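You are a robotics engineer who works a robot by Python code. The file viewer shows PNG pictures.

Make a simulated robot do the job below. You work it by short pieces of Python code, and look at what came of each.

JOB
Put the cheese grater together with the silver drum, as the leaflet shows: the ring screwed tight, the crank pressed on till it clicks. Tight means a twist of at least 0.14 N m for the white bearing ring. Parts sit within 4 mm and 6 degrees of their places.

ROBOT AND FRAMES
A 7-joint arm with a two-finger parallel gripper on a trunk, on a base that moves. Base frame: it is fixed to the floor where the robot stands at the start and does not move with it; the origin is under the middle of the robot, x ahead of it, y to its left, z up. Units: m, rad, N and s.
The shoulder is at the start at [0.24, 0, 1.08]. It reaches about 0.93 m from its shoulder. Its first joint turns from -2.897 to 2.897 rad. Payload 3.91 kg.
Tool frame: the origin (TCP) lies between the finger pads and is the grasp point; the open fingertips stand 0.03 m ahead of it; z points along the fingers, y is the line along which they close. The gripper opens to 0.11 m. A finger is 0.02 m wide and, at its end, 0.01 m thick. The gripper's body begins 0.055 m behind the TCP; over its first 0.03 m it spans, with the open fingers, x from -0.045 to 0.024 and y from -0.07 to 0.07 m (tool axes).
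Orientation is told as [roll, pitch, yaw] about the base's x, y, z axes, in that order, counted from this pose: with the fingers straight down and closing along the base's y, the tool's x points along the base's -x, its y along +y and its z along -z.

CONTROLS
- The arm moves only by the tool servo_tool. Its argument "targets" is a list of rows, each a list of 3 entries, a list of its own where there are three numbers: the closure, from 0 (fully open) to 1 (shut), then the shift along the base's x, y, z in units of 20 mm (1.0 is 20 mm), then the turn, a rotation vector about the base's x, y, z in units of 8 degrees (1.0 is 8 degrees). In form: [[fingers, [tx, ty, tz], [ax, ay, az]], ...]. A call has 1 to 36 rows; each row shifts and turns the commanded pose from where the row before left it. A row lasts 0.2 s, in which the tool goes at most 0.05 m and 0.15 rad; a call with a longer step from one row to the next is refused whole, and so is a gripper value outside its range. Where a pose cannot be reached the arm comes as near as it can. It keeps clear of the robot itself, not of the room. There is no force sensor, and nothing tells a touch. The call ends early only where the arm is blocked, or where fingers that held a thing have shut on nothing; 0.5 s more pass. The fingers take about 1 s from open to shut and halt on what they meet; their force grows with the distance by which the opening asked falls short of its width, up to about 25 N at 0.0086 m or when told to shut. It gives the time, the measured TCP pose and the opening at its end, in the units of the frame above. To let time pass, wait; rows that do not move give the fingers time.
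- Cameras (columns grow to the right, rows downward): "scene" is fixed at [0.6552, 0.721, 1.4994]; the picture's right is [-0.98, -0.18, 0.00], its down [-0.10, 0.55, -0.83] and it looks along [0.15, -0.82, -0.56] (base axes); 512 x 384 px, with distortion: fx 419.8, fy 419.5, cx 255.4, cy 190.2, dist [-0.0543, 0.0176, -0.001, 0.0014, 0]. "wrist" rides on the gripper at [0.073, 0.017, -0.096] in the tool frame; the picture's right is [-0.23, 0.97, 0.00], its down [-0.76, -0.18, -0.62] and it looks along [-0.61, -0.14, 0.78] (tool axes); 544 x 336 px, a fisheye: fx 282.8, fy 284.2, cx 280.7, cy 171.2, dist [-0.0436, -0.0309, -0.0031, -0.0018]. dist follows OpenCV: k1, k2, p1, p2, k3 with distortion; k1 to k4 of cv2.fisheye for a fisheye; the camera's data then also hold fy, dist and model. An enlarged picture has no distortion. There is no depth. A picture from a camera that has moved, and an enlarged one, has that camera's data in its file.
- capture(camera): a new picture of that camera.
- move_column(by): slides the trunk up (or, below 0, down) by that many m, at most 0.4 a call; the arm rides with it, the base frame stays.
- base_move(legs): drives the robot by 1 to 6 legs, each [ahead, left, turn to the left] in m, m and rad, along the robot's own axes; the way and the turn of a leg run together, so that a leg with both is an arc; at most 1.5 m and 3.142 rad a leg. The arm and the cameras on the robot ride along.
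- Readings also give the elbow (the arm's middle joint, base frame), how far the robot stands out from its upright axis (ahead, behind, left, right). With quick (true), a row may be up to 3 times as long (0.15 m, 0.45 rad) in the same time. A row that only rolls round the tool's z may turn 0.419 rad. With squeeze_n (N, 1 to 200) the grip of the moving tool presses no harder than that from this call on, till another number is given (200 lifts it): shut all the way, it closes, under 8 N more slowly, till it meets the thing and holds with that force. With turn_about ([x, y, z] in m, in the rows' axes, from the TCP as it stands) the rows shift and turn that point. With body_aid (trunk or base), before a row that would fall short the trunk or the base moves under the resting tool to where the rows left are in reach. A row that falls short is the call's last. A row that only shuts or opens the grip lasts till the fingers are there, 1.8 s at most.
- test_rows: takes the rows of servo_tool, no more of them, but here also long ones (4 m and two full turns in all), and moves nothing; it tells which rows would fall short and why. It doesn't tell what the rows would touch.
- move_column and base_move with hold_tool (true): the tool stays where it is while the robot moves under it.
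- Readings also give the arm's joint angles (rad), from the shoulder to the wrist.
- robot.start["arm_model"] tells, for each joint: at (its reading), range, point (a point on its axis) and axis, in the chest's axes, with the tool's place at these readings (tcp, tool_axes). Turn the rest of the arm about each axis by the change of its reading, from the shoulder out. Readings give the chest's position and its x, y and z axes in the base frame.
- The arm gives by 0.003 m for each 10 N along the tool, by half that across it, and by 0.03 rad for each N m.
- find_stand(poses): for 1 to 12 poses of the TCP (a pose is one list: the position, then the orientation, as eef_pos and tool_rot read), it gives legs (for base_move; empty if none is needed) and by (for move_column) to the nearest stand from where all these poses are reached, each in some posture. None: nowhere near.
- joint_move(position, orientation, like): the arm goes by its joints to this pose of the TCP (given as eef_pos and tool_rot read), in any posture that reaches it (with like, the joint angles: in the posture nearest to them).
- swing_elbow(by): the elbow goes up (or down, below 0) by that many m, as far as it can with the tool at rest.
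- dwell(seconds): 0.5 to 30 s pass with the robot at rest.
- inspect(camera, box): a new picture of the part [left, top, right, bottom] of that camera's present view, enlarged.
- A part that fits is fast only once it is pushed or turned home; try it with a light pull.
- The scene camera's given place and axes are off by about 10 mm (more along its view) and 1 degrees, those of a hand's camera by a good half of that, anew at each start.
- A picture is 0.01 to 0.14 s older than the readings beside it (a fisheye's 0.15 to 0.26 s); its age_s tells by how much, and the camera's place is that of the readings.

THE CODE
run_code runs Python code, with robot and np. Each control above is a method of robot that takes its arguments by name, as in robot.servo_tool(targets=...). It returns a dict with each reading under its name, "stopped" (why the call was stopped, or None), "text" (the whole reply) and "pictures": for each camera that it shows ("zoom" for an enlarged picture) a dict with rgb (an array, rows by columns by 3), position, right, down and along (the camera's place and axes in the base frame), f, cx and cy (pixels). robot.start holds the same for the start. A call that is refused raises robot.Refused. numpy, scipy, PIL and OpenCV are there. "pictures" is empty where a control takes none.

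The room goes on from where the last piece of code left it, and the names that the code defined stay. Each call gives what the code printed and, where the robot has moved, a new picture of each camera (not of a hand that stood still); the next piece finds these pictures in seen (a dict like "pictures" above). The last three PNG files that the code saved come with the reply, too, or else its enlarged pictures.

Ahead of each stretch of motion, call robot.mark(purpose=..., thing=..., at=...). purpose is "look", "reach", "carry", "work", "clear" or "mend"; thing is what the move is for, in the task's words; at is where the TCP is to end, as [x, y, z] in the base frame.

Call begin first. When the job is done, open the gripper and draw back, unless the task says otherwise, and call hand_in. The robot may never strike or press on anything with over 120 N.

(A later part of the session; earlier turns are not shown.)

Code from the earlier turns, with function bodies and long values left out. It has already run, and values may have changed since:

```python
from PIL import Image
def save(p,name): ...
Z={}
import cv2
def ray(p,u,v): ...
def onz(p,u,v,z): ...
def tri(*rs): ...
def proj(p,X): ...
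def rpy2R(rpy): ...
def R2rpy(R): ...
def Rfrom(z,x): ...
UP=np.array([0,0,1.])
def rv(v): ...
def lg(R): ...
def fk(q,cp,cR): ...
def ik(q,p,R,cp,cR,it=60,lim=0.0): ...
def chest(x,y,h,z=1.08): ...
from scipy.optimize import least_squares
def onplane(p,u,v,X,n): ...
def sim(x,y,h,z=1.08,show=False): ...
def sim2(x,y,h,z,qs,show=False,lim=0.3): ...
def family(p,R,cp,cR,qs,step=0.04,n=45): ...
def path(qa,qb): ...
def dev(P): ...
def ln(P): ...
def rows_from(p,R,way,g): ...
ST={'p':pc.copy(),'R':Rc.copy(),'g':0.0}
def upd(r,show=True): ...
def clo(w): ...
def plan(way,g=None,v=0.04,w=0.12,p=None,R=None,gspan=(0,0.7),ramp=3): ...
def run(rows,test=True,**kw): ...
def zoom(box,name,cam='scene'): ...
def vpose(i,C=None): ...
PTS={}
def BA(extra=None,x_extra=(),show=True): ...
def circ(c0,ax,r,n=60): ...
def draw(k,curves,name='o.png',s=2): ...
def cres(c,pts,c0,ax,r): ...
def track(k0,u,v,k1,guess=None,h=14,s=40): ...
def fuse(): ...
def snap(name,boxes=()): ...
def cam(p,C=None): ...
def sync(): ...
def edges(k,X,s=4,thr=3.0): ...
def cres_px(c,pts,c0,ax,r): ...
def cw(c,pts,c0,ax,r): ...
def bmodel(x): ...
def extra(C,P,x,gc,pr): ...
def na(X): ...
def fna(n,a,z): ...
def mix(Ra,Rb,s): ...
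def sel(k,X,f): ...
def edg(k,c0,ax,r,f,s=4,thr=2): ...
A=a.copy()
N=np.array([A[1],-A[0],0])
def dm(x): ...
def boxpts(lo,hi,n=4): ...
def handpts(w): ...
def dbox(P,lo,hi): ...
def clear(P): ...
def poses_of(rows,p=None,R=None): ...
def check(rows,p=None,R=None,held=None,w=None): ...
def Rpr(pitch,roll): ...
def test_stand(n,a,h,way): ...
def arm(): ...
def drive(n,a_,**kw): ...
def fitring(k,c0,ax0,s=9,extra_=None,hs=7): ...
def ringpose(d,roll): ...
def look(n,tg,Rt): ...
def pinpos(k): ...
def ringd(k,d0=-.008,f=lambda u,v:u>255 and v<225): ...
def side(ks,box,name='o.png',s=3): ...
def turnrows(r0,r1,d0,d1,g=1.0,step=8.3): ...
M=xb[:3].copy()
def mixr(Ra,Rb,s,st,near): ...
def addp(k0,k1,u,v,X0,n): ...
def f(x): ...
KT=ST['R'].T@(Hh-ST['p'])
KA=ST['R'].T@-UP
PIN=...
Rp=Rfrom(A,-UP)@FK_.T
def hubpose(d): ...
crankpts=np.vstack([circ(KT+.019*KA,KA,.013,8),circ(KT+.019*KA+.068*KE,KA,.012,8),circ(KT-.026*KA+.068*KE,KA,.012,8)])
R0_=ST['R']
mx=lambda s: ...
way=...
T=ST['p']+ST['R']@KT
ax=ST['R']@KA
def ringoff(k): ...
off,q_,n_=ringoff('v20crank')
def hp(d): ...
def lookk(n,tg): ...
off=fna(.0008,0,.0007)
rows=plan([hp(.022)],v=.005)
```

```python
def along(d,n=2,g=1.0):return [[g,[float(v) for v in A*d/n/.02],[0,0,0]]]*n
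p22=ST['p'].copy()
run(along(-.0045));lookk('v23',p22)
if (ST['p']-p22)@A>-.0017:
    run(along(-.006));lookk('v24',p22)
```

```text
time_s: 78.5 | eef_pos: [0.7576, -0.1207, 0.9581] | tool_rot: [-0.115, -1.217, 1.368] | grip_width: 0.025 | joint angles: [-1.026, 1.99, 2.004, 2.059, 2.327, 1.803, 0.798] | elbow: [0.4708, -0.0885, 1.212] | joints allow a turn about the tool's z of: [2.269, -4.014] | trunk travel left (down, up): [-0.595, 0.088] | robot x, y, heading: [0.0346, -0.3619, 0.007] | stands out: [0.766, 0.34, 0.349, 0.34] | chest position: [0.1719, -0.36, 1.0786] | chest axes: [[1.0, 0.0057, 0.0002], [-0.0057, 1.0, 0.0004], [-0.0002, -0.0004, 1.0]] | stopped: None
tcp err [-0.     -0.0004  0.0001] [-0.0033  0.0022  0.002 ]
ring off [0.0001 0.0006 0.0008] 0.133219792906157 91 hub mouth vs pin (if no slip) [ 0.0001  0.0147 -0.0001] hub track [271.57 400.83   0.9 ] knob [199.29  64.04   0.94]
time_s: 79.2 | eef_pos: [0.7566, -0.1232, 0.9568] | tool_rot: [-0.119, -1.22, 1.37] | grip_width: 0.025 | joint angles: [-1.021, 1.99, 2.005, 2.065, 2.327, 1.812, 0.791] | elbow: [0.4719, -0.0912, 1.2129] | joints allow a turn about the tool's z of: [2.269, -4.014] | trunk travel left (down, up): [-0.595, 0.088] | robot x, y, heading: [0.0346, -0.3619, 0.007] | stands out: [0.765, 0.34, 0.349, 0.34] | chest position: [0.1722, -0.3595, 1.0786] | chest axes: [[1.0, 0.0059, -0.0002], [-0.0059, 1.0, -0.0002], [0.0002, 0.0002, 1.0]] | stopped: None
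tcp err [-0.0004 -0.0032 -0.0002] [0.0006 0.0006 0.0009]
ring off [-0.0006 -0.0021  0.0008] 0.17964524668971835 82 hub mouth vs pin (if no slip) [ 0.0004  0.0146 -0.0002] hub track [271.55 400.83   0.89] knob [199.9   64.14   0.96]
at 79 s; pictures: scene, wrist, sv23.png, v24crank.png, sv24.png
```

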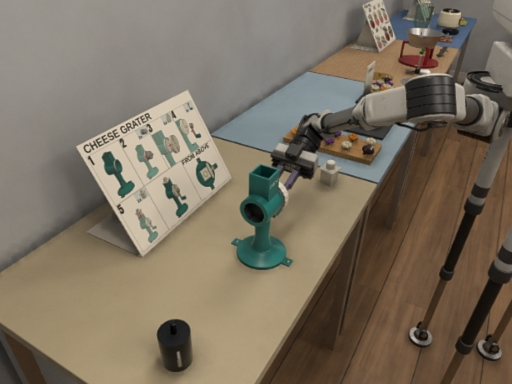

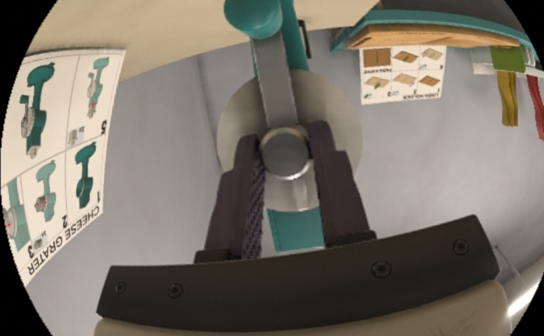

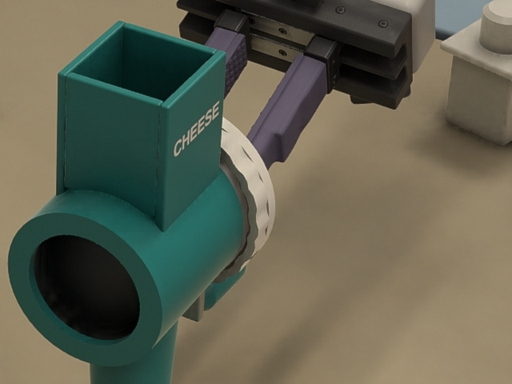

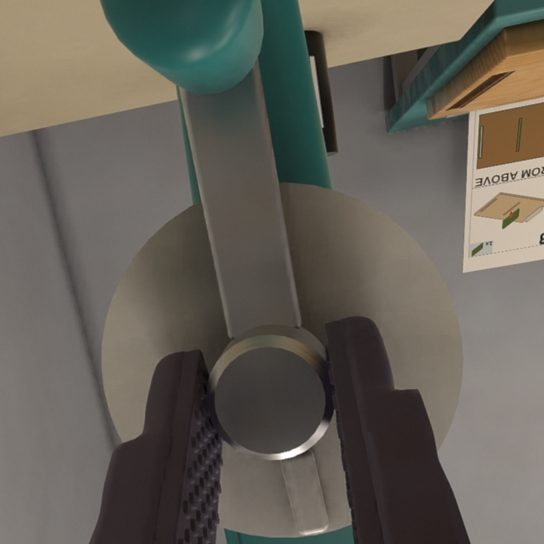

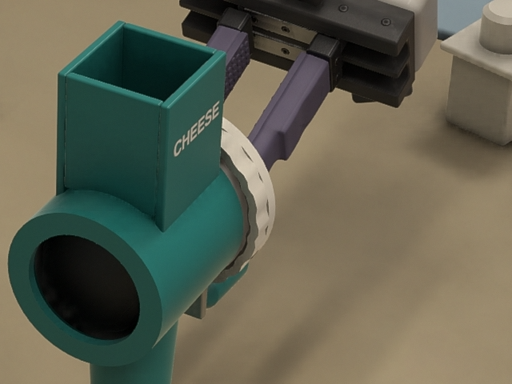

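```python
def side(ks,box,name='o.png',s=3,gain=1):
    Image.fromarray(np.hstack([cv2.resize(np.clip(np.asarray(Z[k]['rgb']).astype(float)*gain,0,255).astype('uint8')[box[1]:box[3],box[0]:box[2]],None,fx=s,fy=s,interpolation=cv2.INTER_CUBIC) for k in ks])).save(name)
side(['s20','sv23','sv24'],[20,225,150,355],gain=4)
side(['sv21','sv22','sv23','sv24'],[170,90,300,330],'o2.png',s=2)
fr=lambda u,v:u>228 and v<135 or (u>268 and 185<v<225)
print([ringd(k,-.006,fr) for k in ['s20','sv22','sv23','sv24']])
for k in ['sv21','sv22','sv24']:print(k,np.round(track('sv23',203,316,k,h=7,s=12),2),np.round(track('sv23',285,155,k,h=10,s=14),2))
print(proj(cam('sv23'),[M-.012*A-.07*UP,M-.013*A-.07*UP]))
```

```text
[(np.float64(-5.8), 26, np.float64(0.26)), (np.float64(-5.84), 26, np.float64(0.19)), (np.float64(-5.84), 26, np.float64(0.19)), (np.float64(-5.86), 26, np.float64(0.16))]
sv21 [209.01 308.84   0.99] [293.16 146.82   0.99]
sv22 [202.97 315.56   0.97] [284.89 154.76   1.  ]
sv24 [205.69 313.19   0.97] [287.78 152.83   1.  ]
[[186.5252 306.7532]
 [187.5513 305.6144]]
at 79 s; pictures: o.png, o2.png
```

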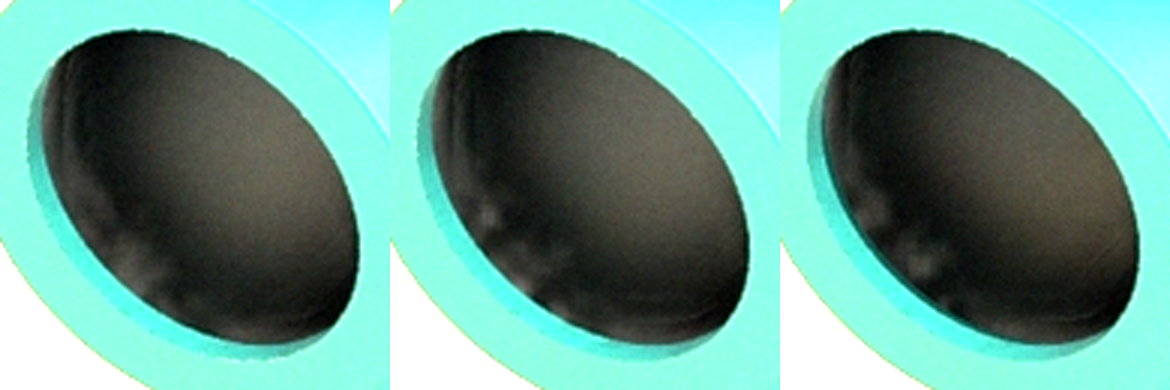

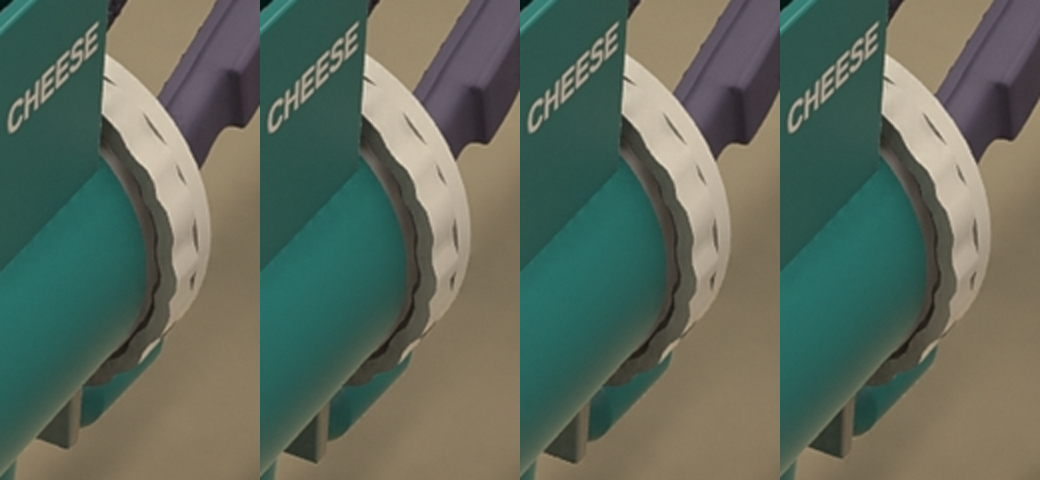

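```python
run(along(-.0025)+[[1.0,[0,0,0],[0,0,0]]]);lookk('v25',p22)
print(np.round(track('sv23',203,316,'sv25',h=7,s=12),2),np.round(track('sv23',285,155,'sv25',h=10,s=14),2),ringd('sv25',-.006,fr))
side(['sv23','sv24','sv25'],[20,225,150,355],gain=4)
```

```text
time_s: 79.8 | eef_pos: [0.7567, -0.1233, 0.9567] | tool_rot: [-0.122, -1.224, 1.375] | grip_width: 0.025 | joint angles: [-1.019, 1.99, 2.007, 2.065, 2.33, 1.815, 0.789] | elbow: [0.4716, -0.0899, 1.212] | joints allow a turn about the tool's z of: [2.269, -4.014] | trunk travel left (down, up): [-0.595, 0.088] | robot x, y, heading: [0.0346, -0.362, 0.007] | stands out: [0.765, 0.34, 0.348, 0.34] | chest position: [0.1721, -0.3601, 1.08] | chest axes: [[1.0, 0.0057, -0.0001], [-0.0057, 1.0, -0.0004], [0.0001, 0.0004, 1.0]] | stopped: None
tcp err [-0.0001 -0.003  -0.0004] [0.0053 0.0005 0.0012]
ring off [0.0003 0.0003 0.0006] 0.19951837397234473 91 hub mouth vs pin (if no slip) [-0.0002  0.0124 -0.    ] hub track [271.53 400.8    0.92] knob [199.61  64.09   0.95]
[205.37 313.6    0.96] [287.82 152.98   1.  ] (np.float64(-5.87), 26, np.float64(0.35))
at 80 s; pictures: scene, wrist, v25crank.png, sv25.png, o.png
```

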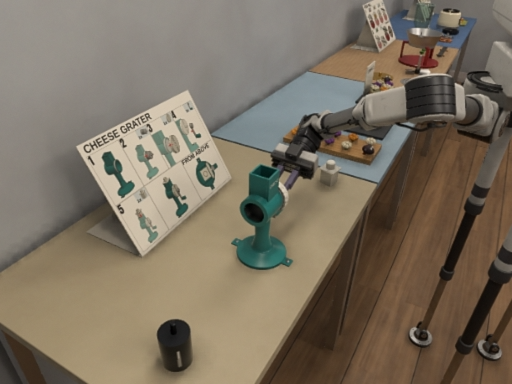

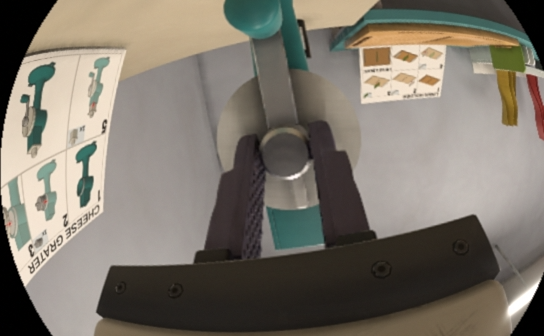

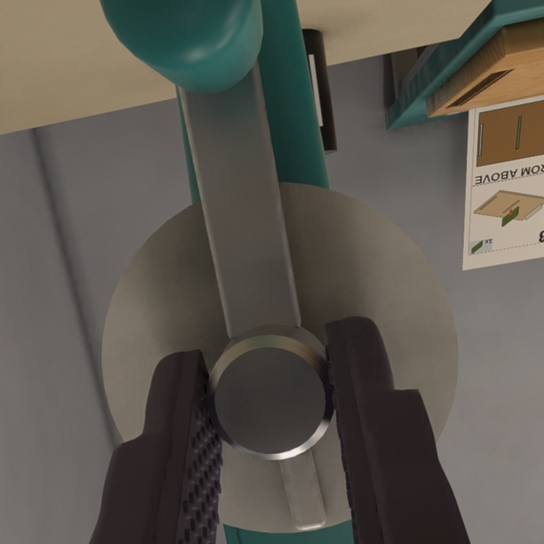

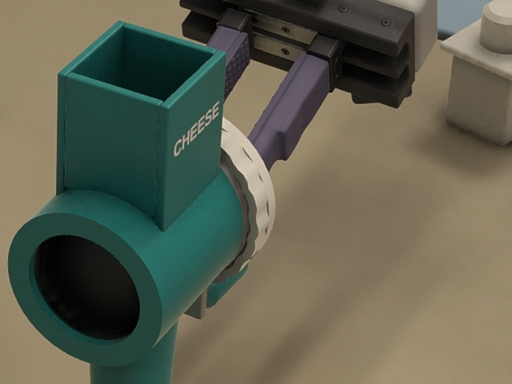

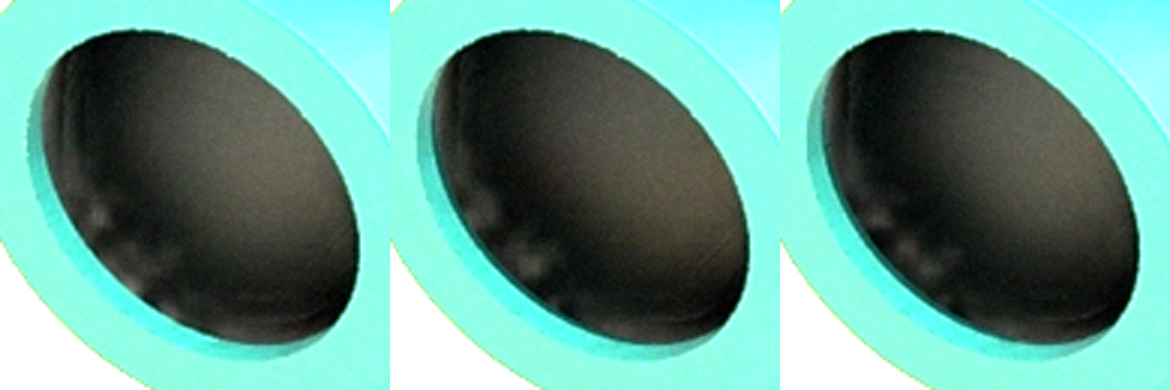

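```python
run(along(.0068,3)+[[1.0,[0,0,0],[0,0,0]]])
robot.mark(purpose='clear',thing='crank',at=(p22-.04*A).tolist())
run([[clo(.048),[0,0,0],[0,0,0]]]);snap('v26');sync();zoom([250,160,320,230],'sv26');print(np.round(track('sv23',203,316,'sv26',h=7,s=12),2))
PF=np.array([PTS[k] for k in['pf_NA','pf_nA','pf_na','pf_Na']]);d=PF[0]-PF[1]+PF[3]-PF[2];d2=PF[0]-PF[3]+PF[1]-PF[2];pyaw=(np.arctan2(d[1],d[0])+np.arctan2(d2[1],d2[0])-np.pi/2)/2
print(PF.mean(0),PTS['ptop'],np.degrees(pyaw));c=cam('push');bt=np.array([onz(c,u,v,.8) for u,v in[(166,272),(257,311),(316,271)]]);print(np.linalg.norm(np.diff(bt,axis=0),axis=1))
Rq=rpy2R([0,0,pyaw+np.pi/2]);Q=np.array([*PTS['ptop'][:2],.886]);R0_=ST['R']
way=[(ST['p']-.035*A+.008*UP,R0_),(Q+.07*UP+.06*A,mix(R0_,Rq,.85)),(Q+.035*UP,Rq)]
rows=plan(way);check(rows)
robot.mark(purpose='reach',thing='pusher',at=Q.tolist())
run(rows+[[ST['g'],[0,0,0],[0,0,0]]]);snap('v27');sync();zoom([205,25,370,190],'v27p','wrist');zoom([230,160,300,230],'s27')
draw('v27p',[circ(PTS['ptop'],UP,.0095),PF])
```

```text
time_s: 80.7 | eef_pos: [0.7584, -0.1218, 0.9576] | tool_rot: [-0.123, -1.219, 1.371] | grip_width: 0.025 | joint angles: [-1.025, 1.991, 2.007, 2.059, 2.33, 1.805, 0.794] | elbow: [0.472, -0.0891, 1.2138] | joints allow a turn about the tool's z of: [2.269, -4.014] | trunk travel left (down, up): [-0.595, 0.088] | robot x, y, heading: [0.0345, -0.3621, 0.007] | stands out: [0.766, 0.34, 0.349, 0.34] | chest position: [0.1715, -0.3605, 1.0792] | chest axes: [[1.0, 0.0051, 0.0], [-0.0051, 1.0, 0.0], [0.0, 0.0, 1.0]] | stopped: None
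time_s: 81.6 | eef_pos: [0.7582, -0.1214, 0.9579] | tool_rot: [-0.121, -1.221, 1.363] | grip_width: 0.0481 | joint angles: [-1.028, 1.995, 2.009, 2.065, 2.335, 1.798, 0.796] | elbow: [0.4687, -0.09, 1.2151] | joints allow a turn about the tool's z of: [2.269, -4.014] | trunk travel left (down, up): [-0.595, 0.088] | robot x, y, heading: [0.0346, -0.362, 0.007] | stands out: [0.77, 0.34, 0.349, 0.34] | chest position: [0.1715, -0.3604, 1.0792] | chest axes: [[1.0, 0.0055, 0.0], [-0.0055, 1.0, 0.0], [0.0, 0.0, 1.0]] | stopped: None
[201.36 317.78   0.95]
[ 0.6408 -0.4132  0.8512] [ 0.6409 -0.4135  0.8735] -31.037158646232943
[0.0396 0.0386]
14 {'table': (0.082, 0), 'barrel': (0.025, 0), 'hopper': (0.04, 0), 'pusher': (0.016, 13), 'black': (0.385, 0), 'leaf': (0.228, 0)}
time_s: 84.9 | eef_pos: [0.6403, -0.4131, 0.9219] | tool_rot: [0.001, 0.006, 1.032] | grip_width: 0.0481 | joint angles: [-0.984, 1.691, 1.491, 2.243, 1.422, 1.557, 0.852] | elbow: [0.498, -0.0808, 1.1294] | joints allow a turn about the tool's z of: [2.094, -3.84] | trunk travel left (down, up): [-0.595, 0.088] | robot x, y, heading: [0.0345, -0.362, 0.007] | stands out: [0.669, 0.34, 0.343, 0.34] | chest position: [0.1715, -0.3603, 1.0797] | chest axes: [[1.0, 0.0054, 0.0], [-0.0054, 1.0, -0.0001], [0.0, 0.0001, 1.0]] | stopped: None
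at 85 s; pictures: scene, wrist, v27p.png, s27.png, o.png
```

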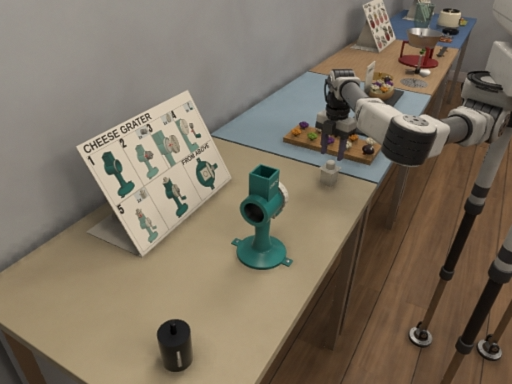

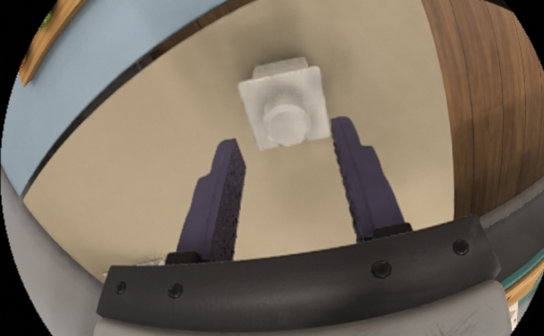

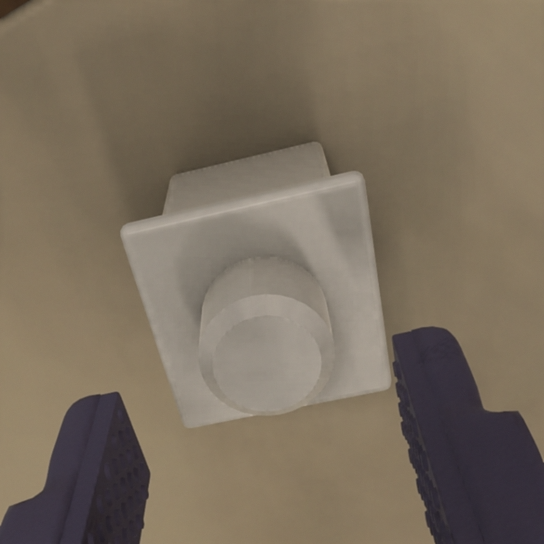

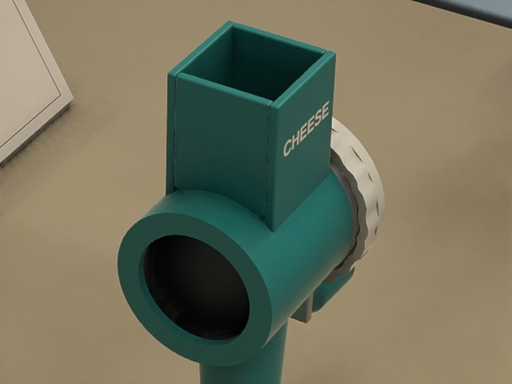

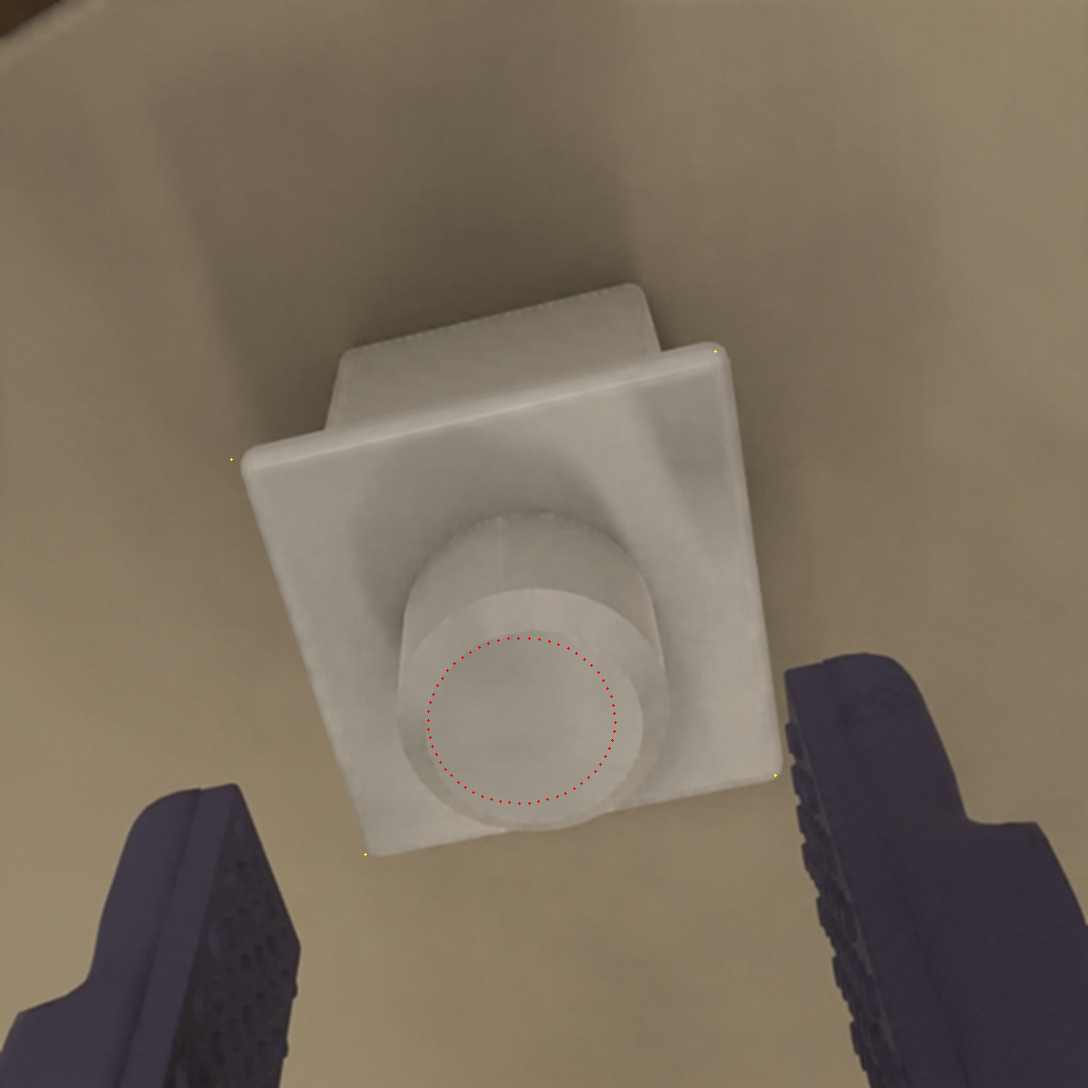

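```python
P2=onz(cam('v27p'),267,361,PTS['ptop'][2]);print(P2-PTS['ptop']);Q=np.array([P2[0],P2[1],.8865])
rows=plan([(Q,Rq)],g=clo(.04),v=.02);rows.append([1.0,[0,0,0],[0,0,0]]);run(rows);snap('v28');sync();zoom([195,60,380,220],'v28p','wrist')
HP=np.array([PTS[k] for k in['hop_NA','hop_nA','hop_na','hop_Na']]);HC=HP.mean(0);print('hopper',HC,na(HC-M),[na(x-HC) for x in HP])
Rf=Rfrom(-UP,-A);pushpts=boxpts([-.026,-.026,.035],[.026,.026,.087]);top_=np.array([HC[0],HC[1],HC[2]+.087+.012])
way=[(ST['p']+.05*UP+.004*A,Rq),(fna(.748,-.02,1.085),mix(Rq,Rf,.5)),(top_+.012*UP-.06*A,Rf),(top_,Rf)]
rows=plan(way);rows.append([1.0,[0,0,0],[0,0,0]]);check(rows,held=pushpts,w=.027)
print(robot.test_rows(targets=rows+[[1.0,[0,0,-3],[0,0,0]],[1.0,[0,0,3],[0,0,0]]])['text'])
```

```text
[-0.001   0.0009  0.    ]
time_s: 86.8 | eef_pos: [0.6399, -0.4126, 0.8852] | tool_rot: [-0.005, 0.001, 1.034] | grip_width: 0.0266 | joint angles: [-0.984, 1.655, 1.578, 2.258, 1.513, 1.51, 0.843] | elbow: [0.4985, -0.0786, 1.1098] | joints allow a turn about the tool's z of: [2.094, -3.84] | trunk travel left (down, up): [-0.595, 0.088] | robot x, y, heading: [0.0345, -0.362, 0.007] | stands out: [0.668, 0.34, 0.345, 0.34] | chest position: [0.1715, -0.3604, 1.0797] | chest axes: [[1.0, 0.0054, 0.0], [-0.0054, 1.0, 0.0], [0.0, 0.0, 1.0]] | stopped: None
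hopper [ 0.7842 -0.0418  1.0342] [-0.0003  0.04    0.085 ] [array([0.0241, 0.0256, 0.0003]), array([-0.0242,  0.0248, -0.0002]), array([-0.0244, -0.0251, -0.0001]), array([ 0.0245, -0.0253,  0.    ])]
17 {'table': (0.01, 0), 'barrel': (0.061, 15), 'hopper': (0.01, 15), 'pusher': (0.0, 0), 'black': (0.322, 15), 'leaf': (0.262, 0)}
every row is in reach
at 87 s; pictures: scene, wrist, v28p.png
```

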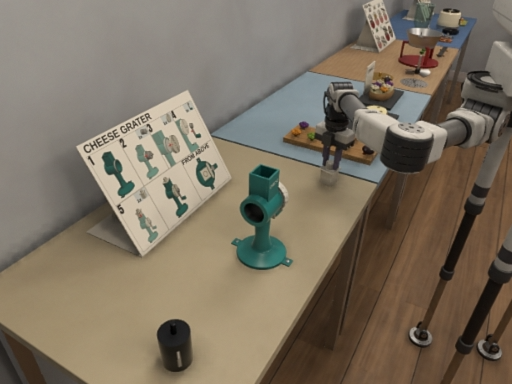

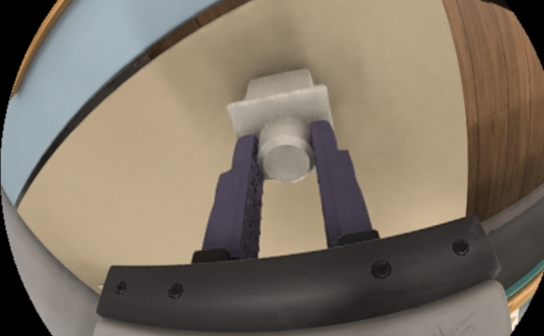

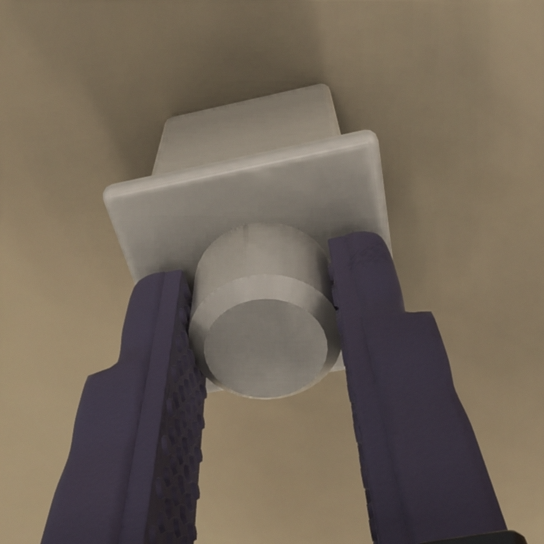

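```python
c=cam('v28p');PTt=ST['R'].T@(onz(c,266,348,PTS['ptop'][2])-ST['p']);bb=[ST['R'].T@(onz(c,u,v,.8)-ST['p']) for u,v in[(166,118),(329,81)]];print(PTt,bb)
robot.mark(purpose='carry',thing='pusher',at=(top_-.058*UP).tolist())
run(rows);snap('v29');sync();print(na(ST['p']-top_),na(lg(ST['R']@Rf.T)));zoom([195,60,380,220],'v29p','wrist');zoom([215,0,345,125],'v29h','wrist');zoom([235,120,295,195],'s29')
HL=np.vstack([np.linspace(HP[i],HP[(i+1)%4],12) for i in range(4)])
sq=np.array([[1,1],[1,-1],[-1,-1],[-1,1]])*.0198;PB=np.vstack([np.linspace([*sq[i],.086],[*sq[(i+1)%4],.086],10) for i in range(4)])@ST['R'].T+ST['p']
draw('v29h',[HL,PB]);draw('s29',[HL,PB],'o2.png')
```

```text
[ 0.0001 -0.0002  0.0121] [array([ 0.0204, -0.0197,  0.0856]), array([0.0202, 0.0206, 0.0855])]
time_s: 90.4 | eef_pos: [0.7862, -0.0397, 1.1334] | tool_rot: [0.008, 0.0, 1.252] | grip_width: 0.0266 | joint angles: [-1.11, 1.913, 1.353, 1.047, 1.372, 1.932, 1.885] | elbow: [0.4509, -0.0736, 1.2072] | joints allow a turn about the tool's z of: [1.047, -4.887] | trunk travel left (down, up): [-0.595, 0.088] | robot x, y, heading: [0.0346, -0.362, 0.007] | stands out: [0.816, 0.34, 0.375, 0.34] | chest position: [0.1717, -0.3603, 1.0788] | chest axes: [[1.0, 0.0054, -0.0002], [-0.0054, 1.0, -0.0001], [0.0002, 0.0001, 1.0]] | stopped: None
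[0.0002 0.0021 0.    ] [-0.0002  0.0094 -0.0049]
at 90 s; pictures: scene, wrist, s29.png, o.png, o2.png
```

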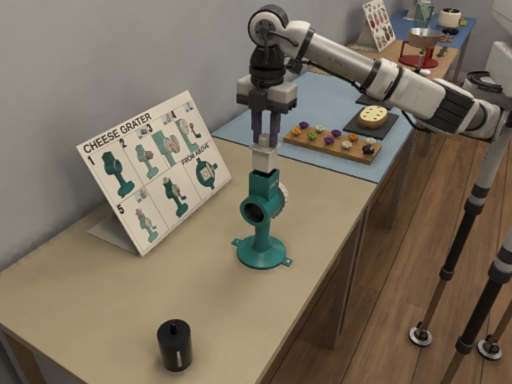

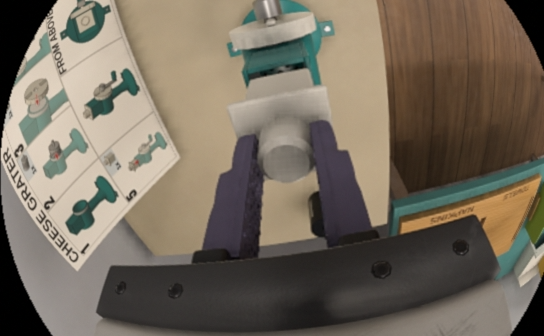

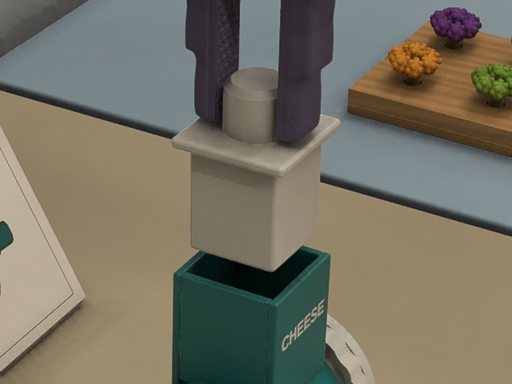

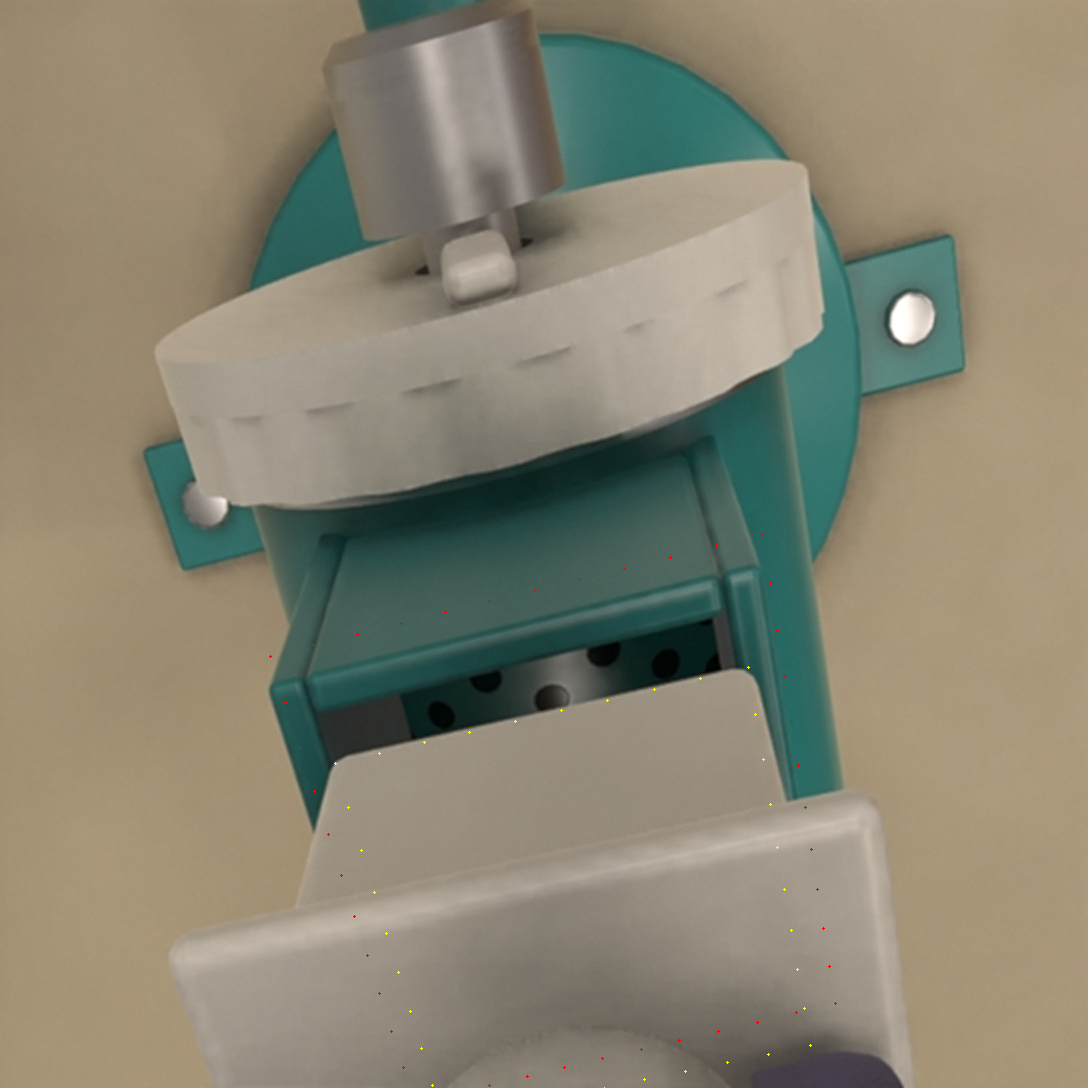

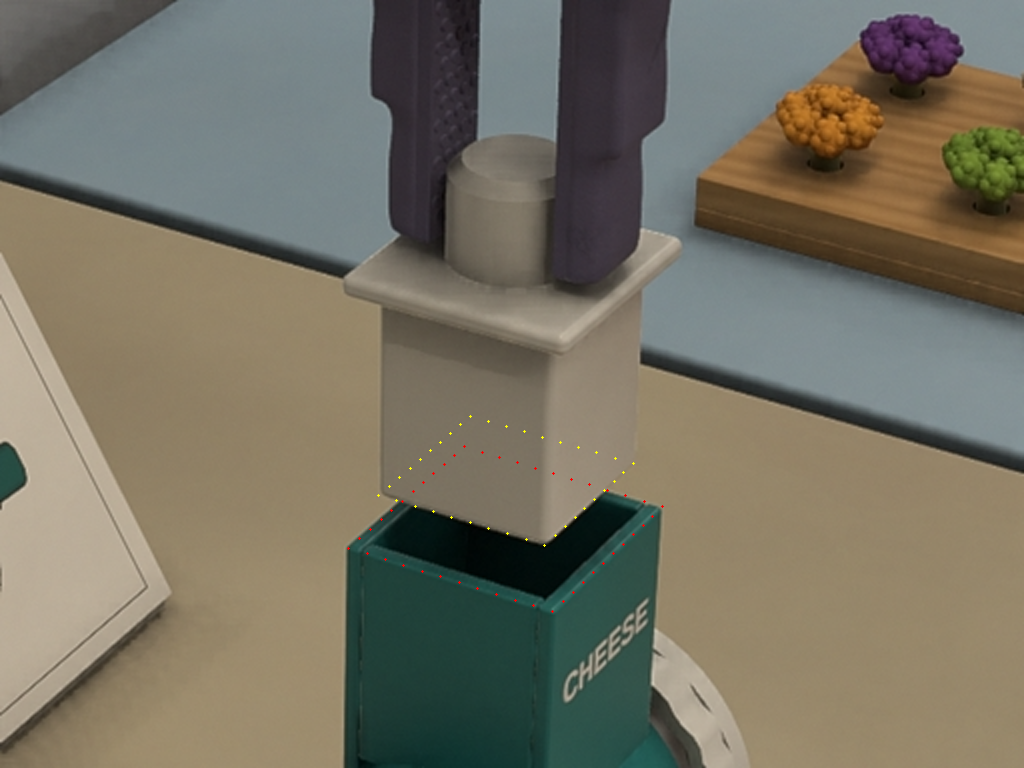

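```python
upd(robot.dwell(seconds=0.5));snap('v30');sync();print(na(ST['p']-top_),na(lg(ST['R']@Rf.T)));zoom([215,0,345,125],'v30h','wrist');zoom([235,120,295,195],'s30')
PB=np.vstack([np.linspace([*sq[i],.086],[*sq[(i+1)%4],.086],10) for i in range(4)])@ST['R'].T+ST['p'];print(na(PB.mean(0)-HC))
draw('v30h',[HL,PB,np.array([PTS['scrn'],PTS['scrN']])]);draw('s30',[HL,PB],'o2.png')
```

```text
time_s: 90.9 | eef_pos: [0.7861, -0.0401, 1.1336] | tool_rot: [0.008, 0.0, 1.252] | grip_width: 0.0266 | joint angles: [-1.11, 1.913, 1.351, 1.049, 1.37, 1.93, 1.883] | elbow: [0.4529, -0.0738, 1.2095] | trunk travel left (down, up): [-0.595, 0.088] | robot x, y, heading: [0.0345, -0.362, 0.007] | stands out: [0.816, 0.34, 0.375, 0.34] | chest position: [0.1716, -0.3604, 1.0789] | chest axes: [[1.0, 0.0054, 0.0], [-0.0054, 1.0, 0.0], [0.0, 0.0, 1.0]] | stopped: None
[0.0006 0.0015 0.0003] [-0.0005  0.0076 -0.0054]
[-0.      0.0015  0.0133]
at 91 s; pictures: scene, wrist, s30.png, o.png, o2.png
```

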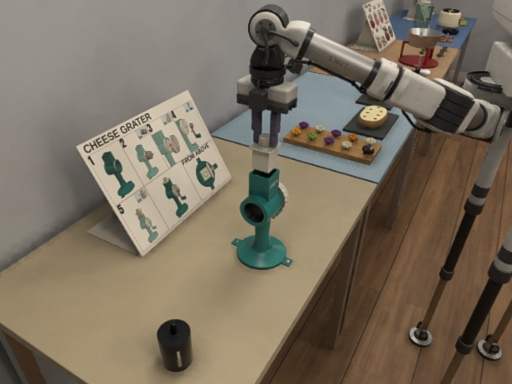

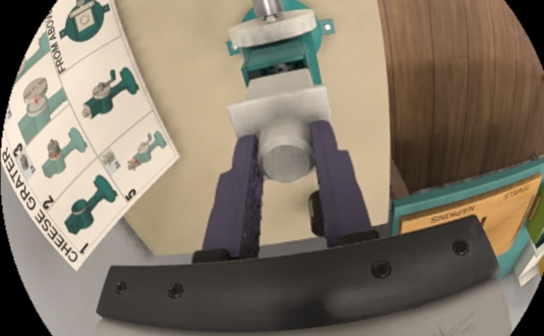

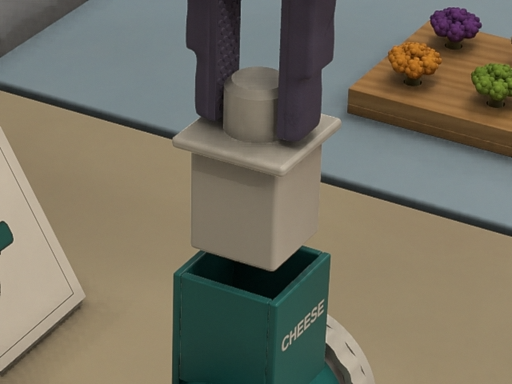

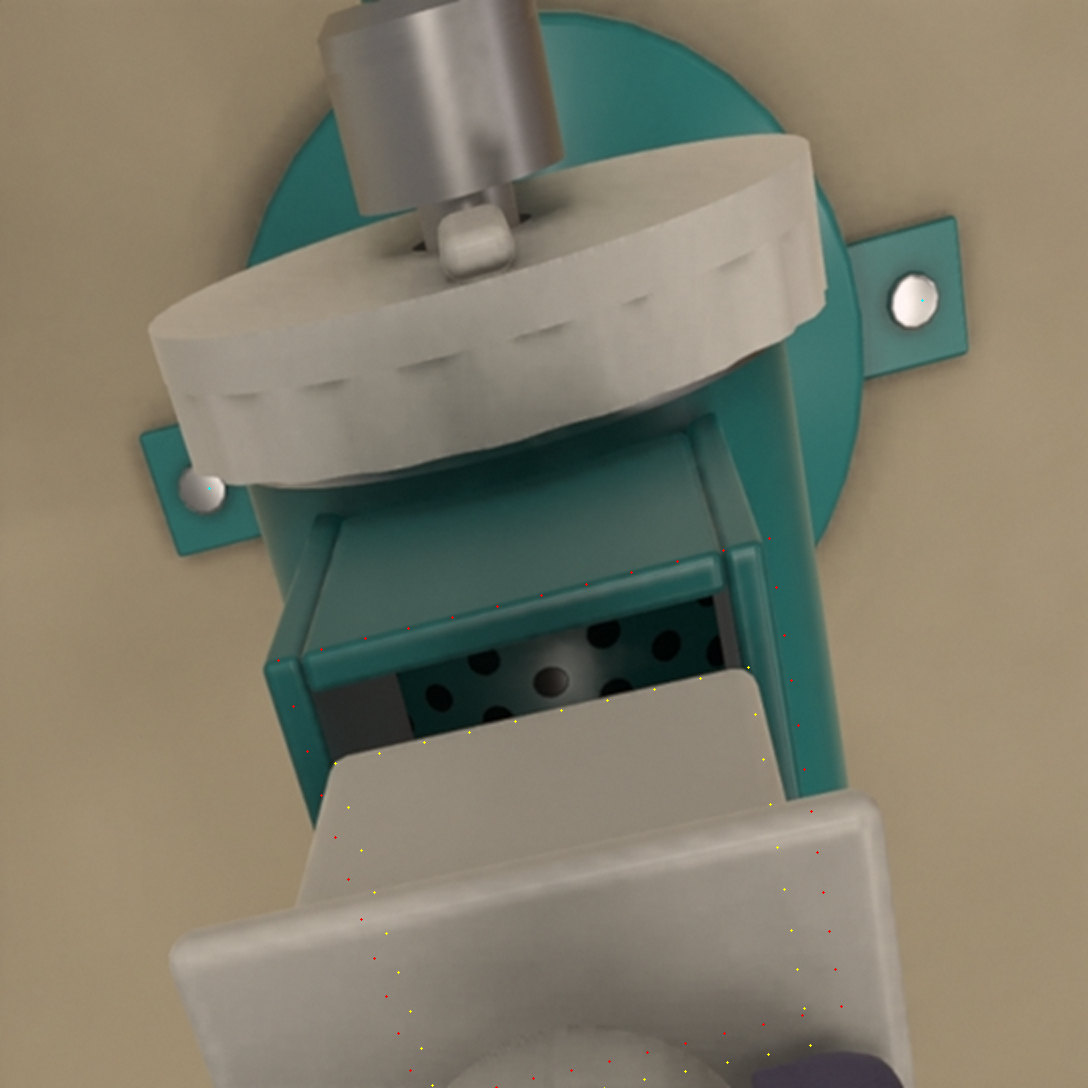

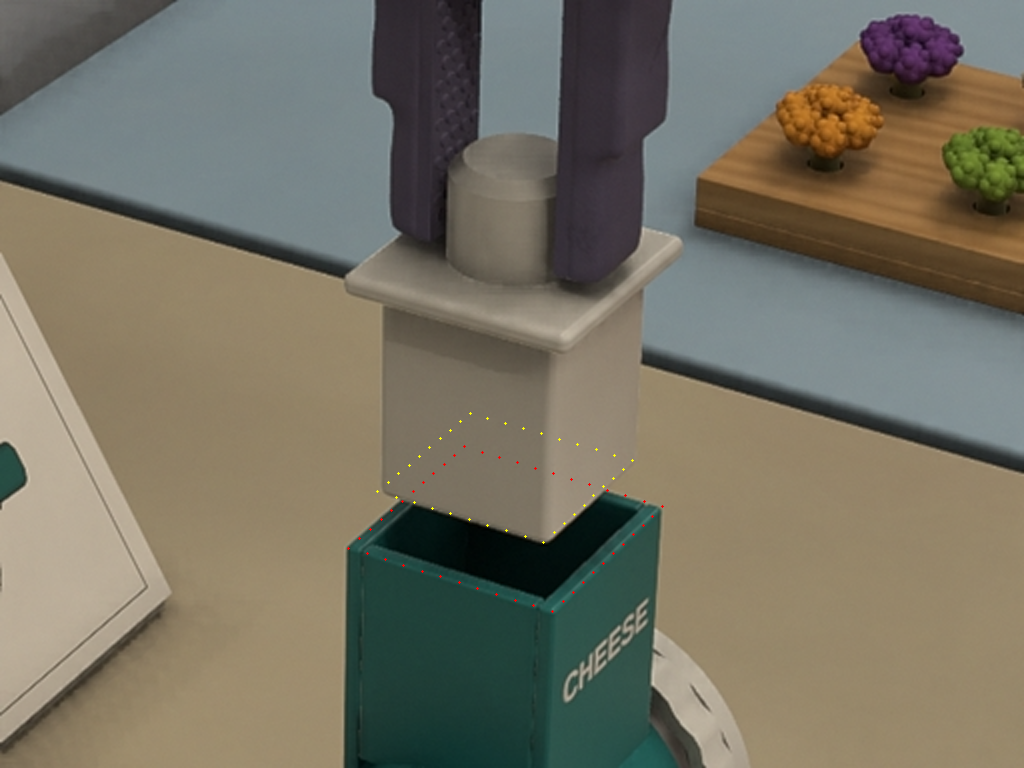

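```python
p0=ST['p']+.0009*N-.0012*A;Ri=rv([0,0,.005])@ST['R']
rows=plan([(p0-.006*UP,Ri),(p0-.021*UP,Ri)],v=.008);run(rows);err=ST['p']-(p0-.021*UP);print(na(err))
snap('v31');zoom([195,60,380,220],'v31p','wrist');t=track('v29p',375,135,'v31p',h=20,s=20);print(t)
if err[2]<.003 and np.hypot(t[0]-375,t[1]-135)<3:
    rows=plan([(p0-.0608*UP-.0003*N,Ri)],v=.014,p=p0-.021*UP,R=Ri);rows.append([1.0,[0,0,0],[0,0,0]]);run(rows);snap('v32');sync();print(na(ST['p']-(p0-.0608*UP)))
zoom([195,30,380,220],'v32p','wrist');zoom([235,140,295,200],'s32')
```

```text
time_s: 92.3 | eef_pos: [0.7872, -0.0418, 1.1125] | tool_rot: [0.009, -0.001, 1.26] | grip_width: 0.0266 | joint angles: [-1.129, 1.883, 1.36, 1.103, 1.377, 1.901, 1.848] | elbow: [0.4457, -0.0687, 1.1987] | joints allow a turn about the tool's z of: [1.047, -4.887] | trunk travel left (down, up): [-0.595, 0.088] | robot x, y, heading: [0.0345, -0.362, 0.007] | stands out: [0.817, 0.34, 0.377, 0.34] | chest position: [0.1716, -0.3604, 1.0789] | chest axes: [[1.0, 0.0054, 0.0], [-0.0054, 1.0, 0.0], [0.0, 0.0, 1.0]] | stopped: None
[0.0014 0.0006 0.    ]
(np.float64(384.3300913274288), np.float64(133.60858988761902), np.float32(0.8525089))
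at 92 s; pictures: scene, wrist, v31p.png, v32p.png, s32.png
```

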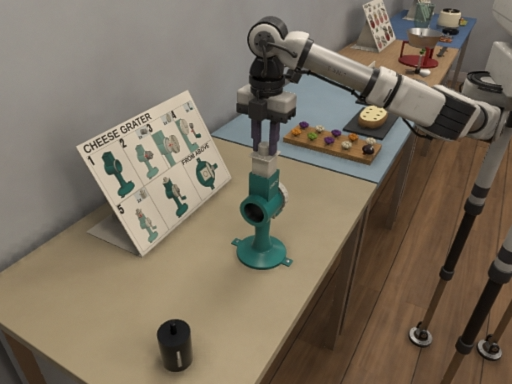

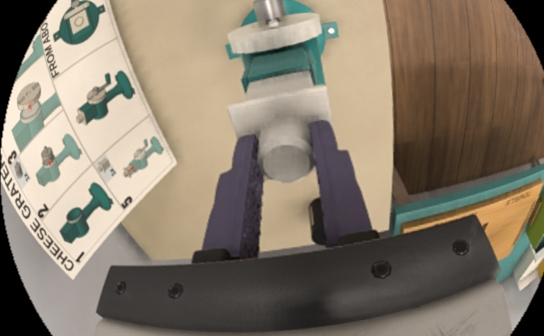

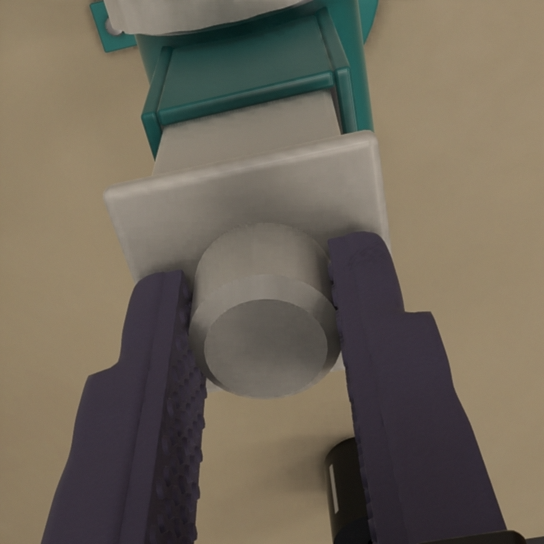

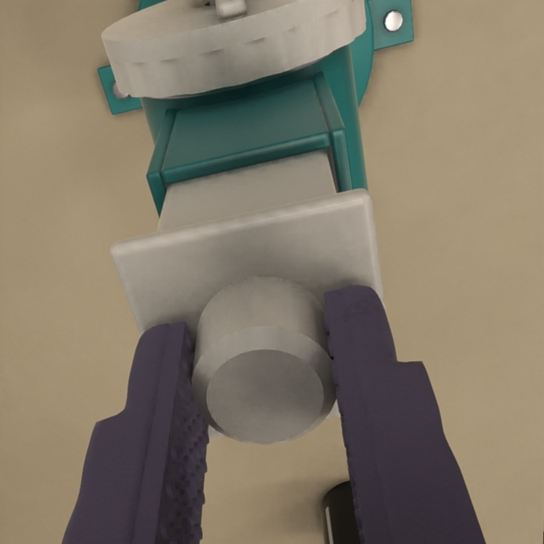

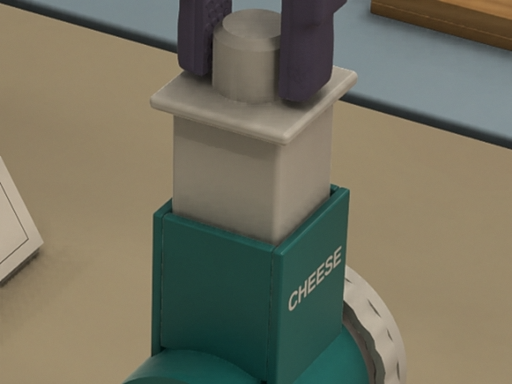

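```python
sync();tg=ST['p']-.0402*UP-.0008*N
rows=plan([(tg,rv(-.005*A)@ST['R'])],v=.014);rows.append([1.0,[0,0,0],[0,0,0]]);run(rows);snap('v32');sync();print(na(ST['p']-tg))
zoom([195,30,380,220],'v32p','wrist');zoom([235,140,295,200],'s32')
```

```text
time_s: 93.8 | eef_pos: [0.7853, -0.0423, 1.0733] | tool_rot: [0.0, -0.005, 1.259] | grip_width: 0.0266 | joint angles: [-1.169, 1.827, 1.379, 1.196, 1.4, 1.838, 1.812] | elbow: [0.4376, -0.056, 1.1776] | joints allow a turn about the tool's z of: [1.047, -4.887] | trunk travel left (down, up): [-0.595, 0.088] | robot x, y, heading: [0.0346, -0.362, 0.007] | stands out: [0.815, 0.34, 0.384, 0.34] | chest position: [0.1715, -0.3604, 1.0789] | chest axes: [[1.0, 0.0054, 0.0001], [-0.0054, 1.0, 0.0], [-0.0001, 0.0, 1.0]] | stopped: None
[-0.0001  0.0002  0.0011]
at 94 s; pictures: scene, wrist, v32p.png, s32.png
```

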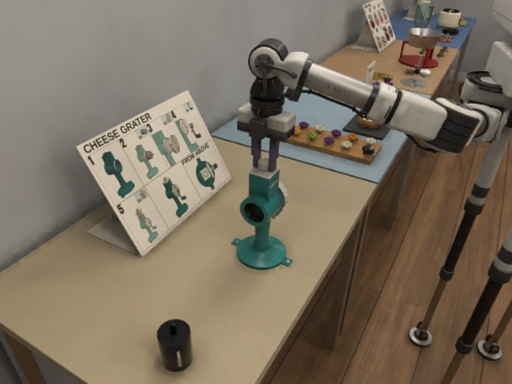

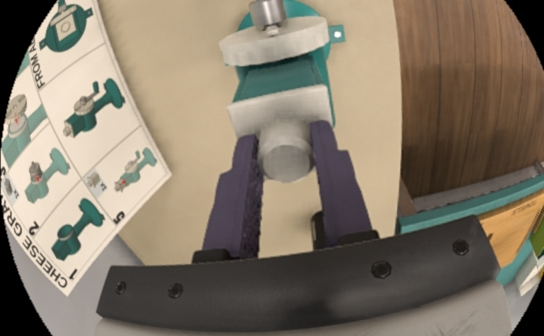

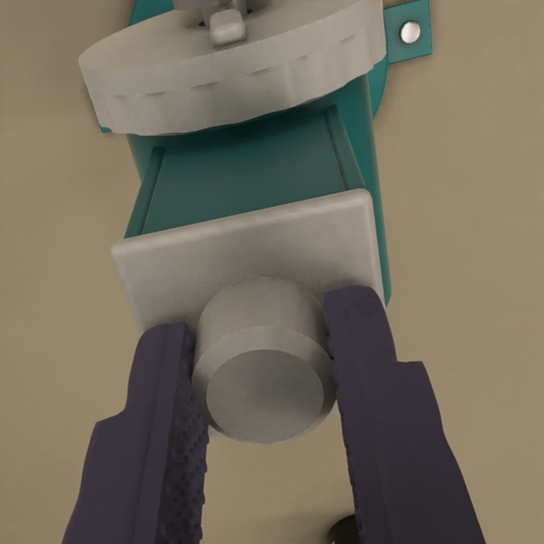

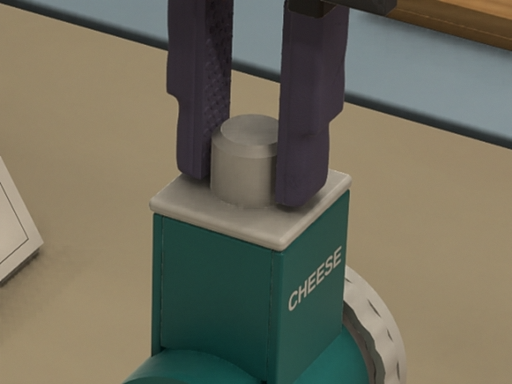

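```python
end=ST['p']+.06*UP-.13*A-.03*N
robot.mark(purpose='clear',thing='pusher',at=end.tolist())
ST['g']=clo(.055);rows=[[clo(.055),[0,0,0],[0,0,0]]]+plan([(ST['p']+.04*UP,ST['R']),(end,rv(.12*N)@Rf)],g=0.0);rows.append([0.0,[0,0,0],[0,0,0]]);ST['g']=1.0
run(rows);snap('v33');sync();zoom([215,140,315,275],'fin');zoom([200,70,390,260],'finw','wrist');zoom([250,160,320,230],'sfin')
print(ringd('sfin',-.006,fr),np.round(track('sv23',203,316,'sfin',h=7,s=12),2),np.round(track('s20',262,205,'sfin',h=9,s=8),2))
```

```text
time_s: 96.3 | eef_pos: [0.7167, -0.1581, 1.1324] | tool_rot: [-0.001, -0.118, 1.255] | grip_width: 0.1102 | joint angles: [-1.3, 1.946, 1.227, 1.663, 1.271, 1.869, 1.438] | elbow: [0.3891, -0.0494, 1.2207] | joints allow a turn about the tool's z of: [1.571, -0.873] | trunk travel left (down, up): [-0.595, 0.088] | robot x, y, heading: [0.0345, -0.362, 0.007] | stands out: [0.755, 0.34, 0.382, 0.34] | chest position: [0.1716, -0.3603, 1.0789] | chest axes: [[1.0, 0.0054, -0.0001], [-0.0054, 1.0, 0.0], [0.0001, 0.0, 1.0]] | stopped: None
(np.float64(-5.8), 22, np.float64(0.39)) [201.75 317.4    0.93] [261.95 205.04   1.  ]
at 96 s; pictures: scene, wrist, fin.png, finw.png, sfin.png
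```

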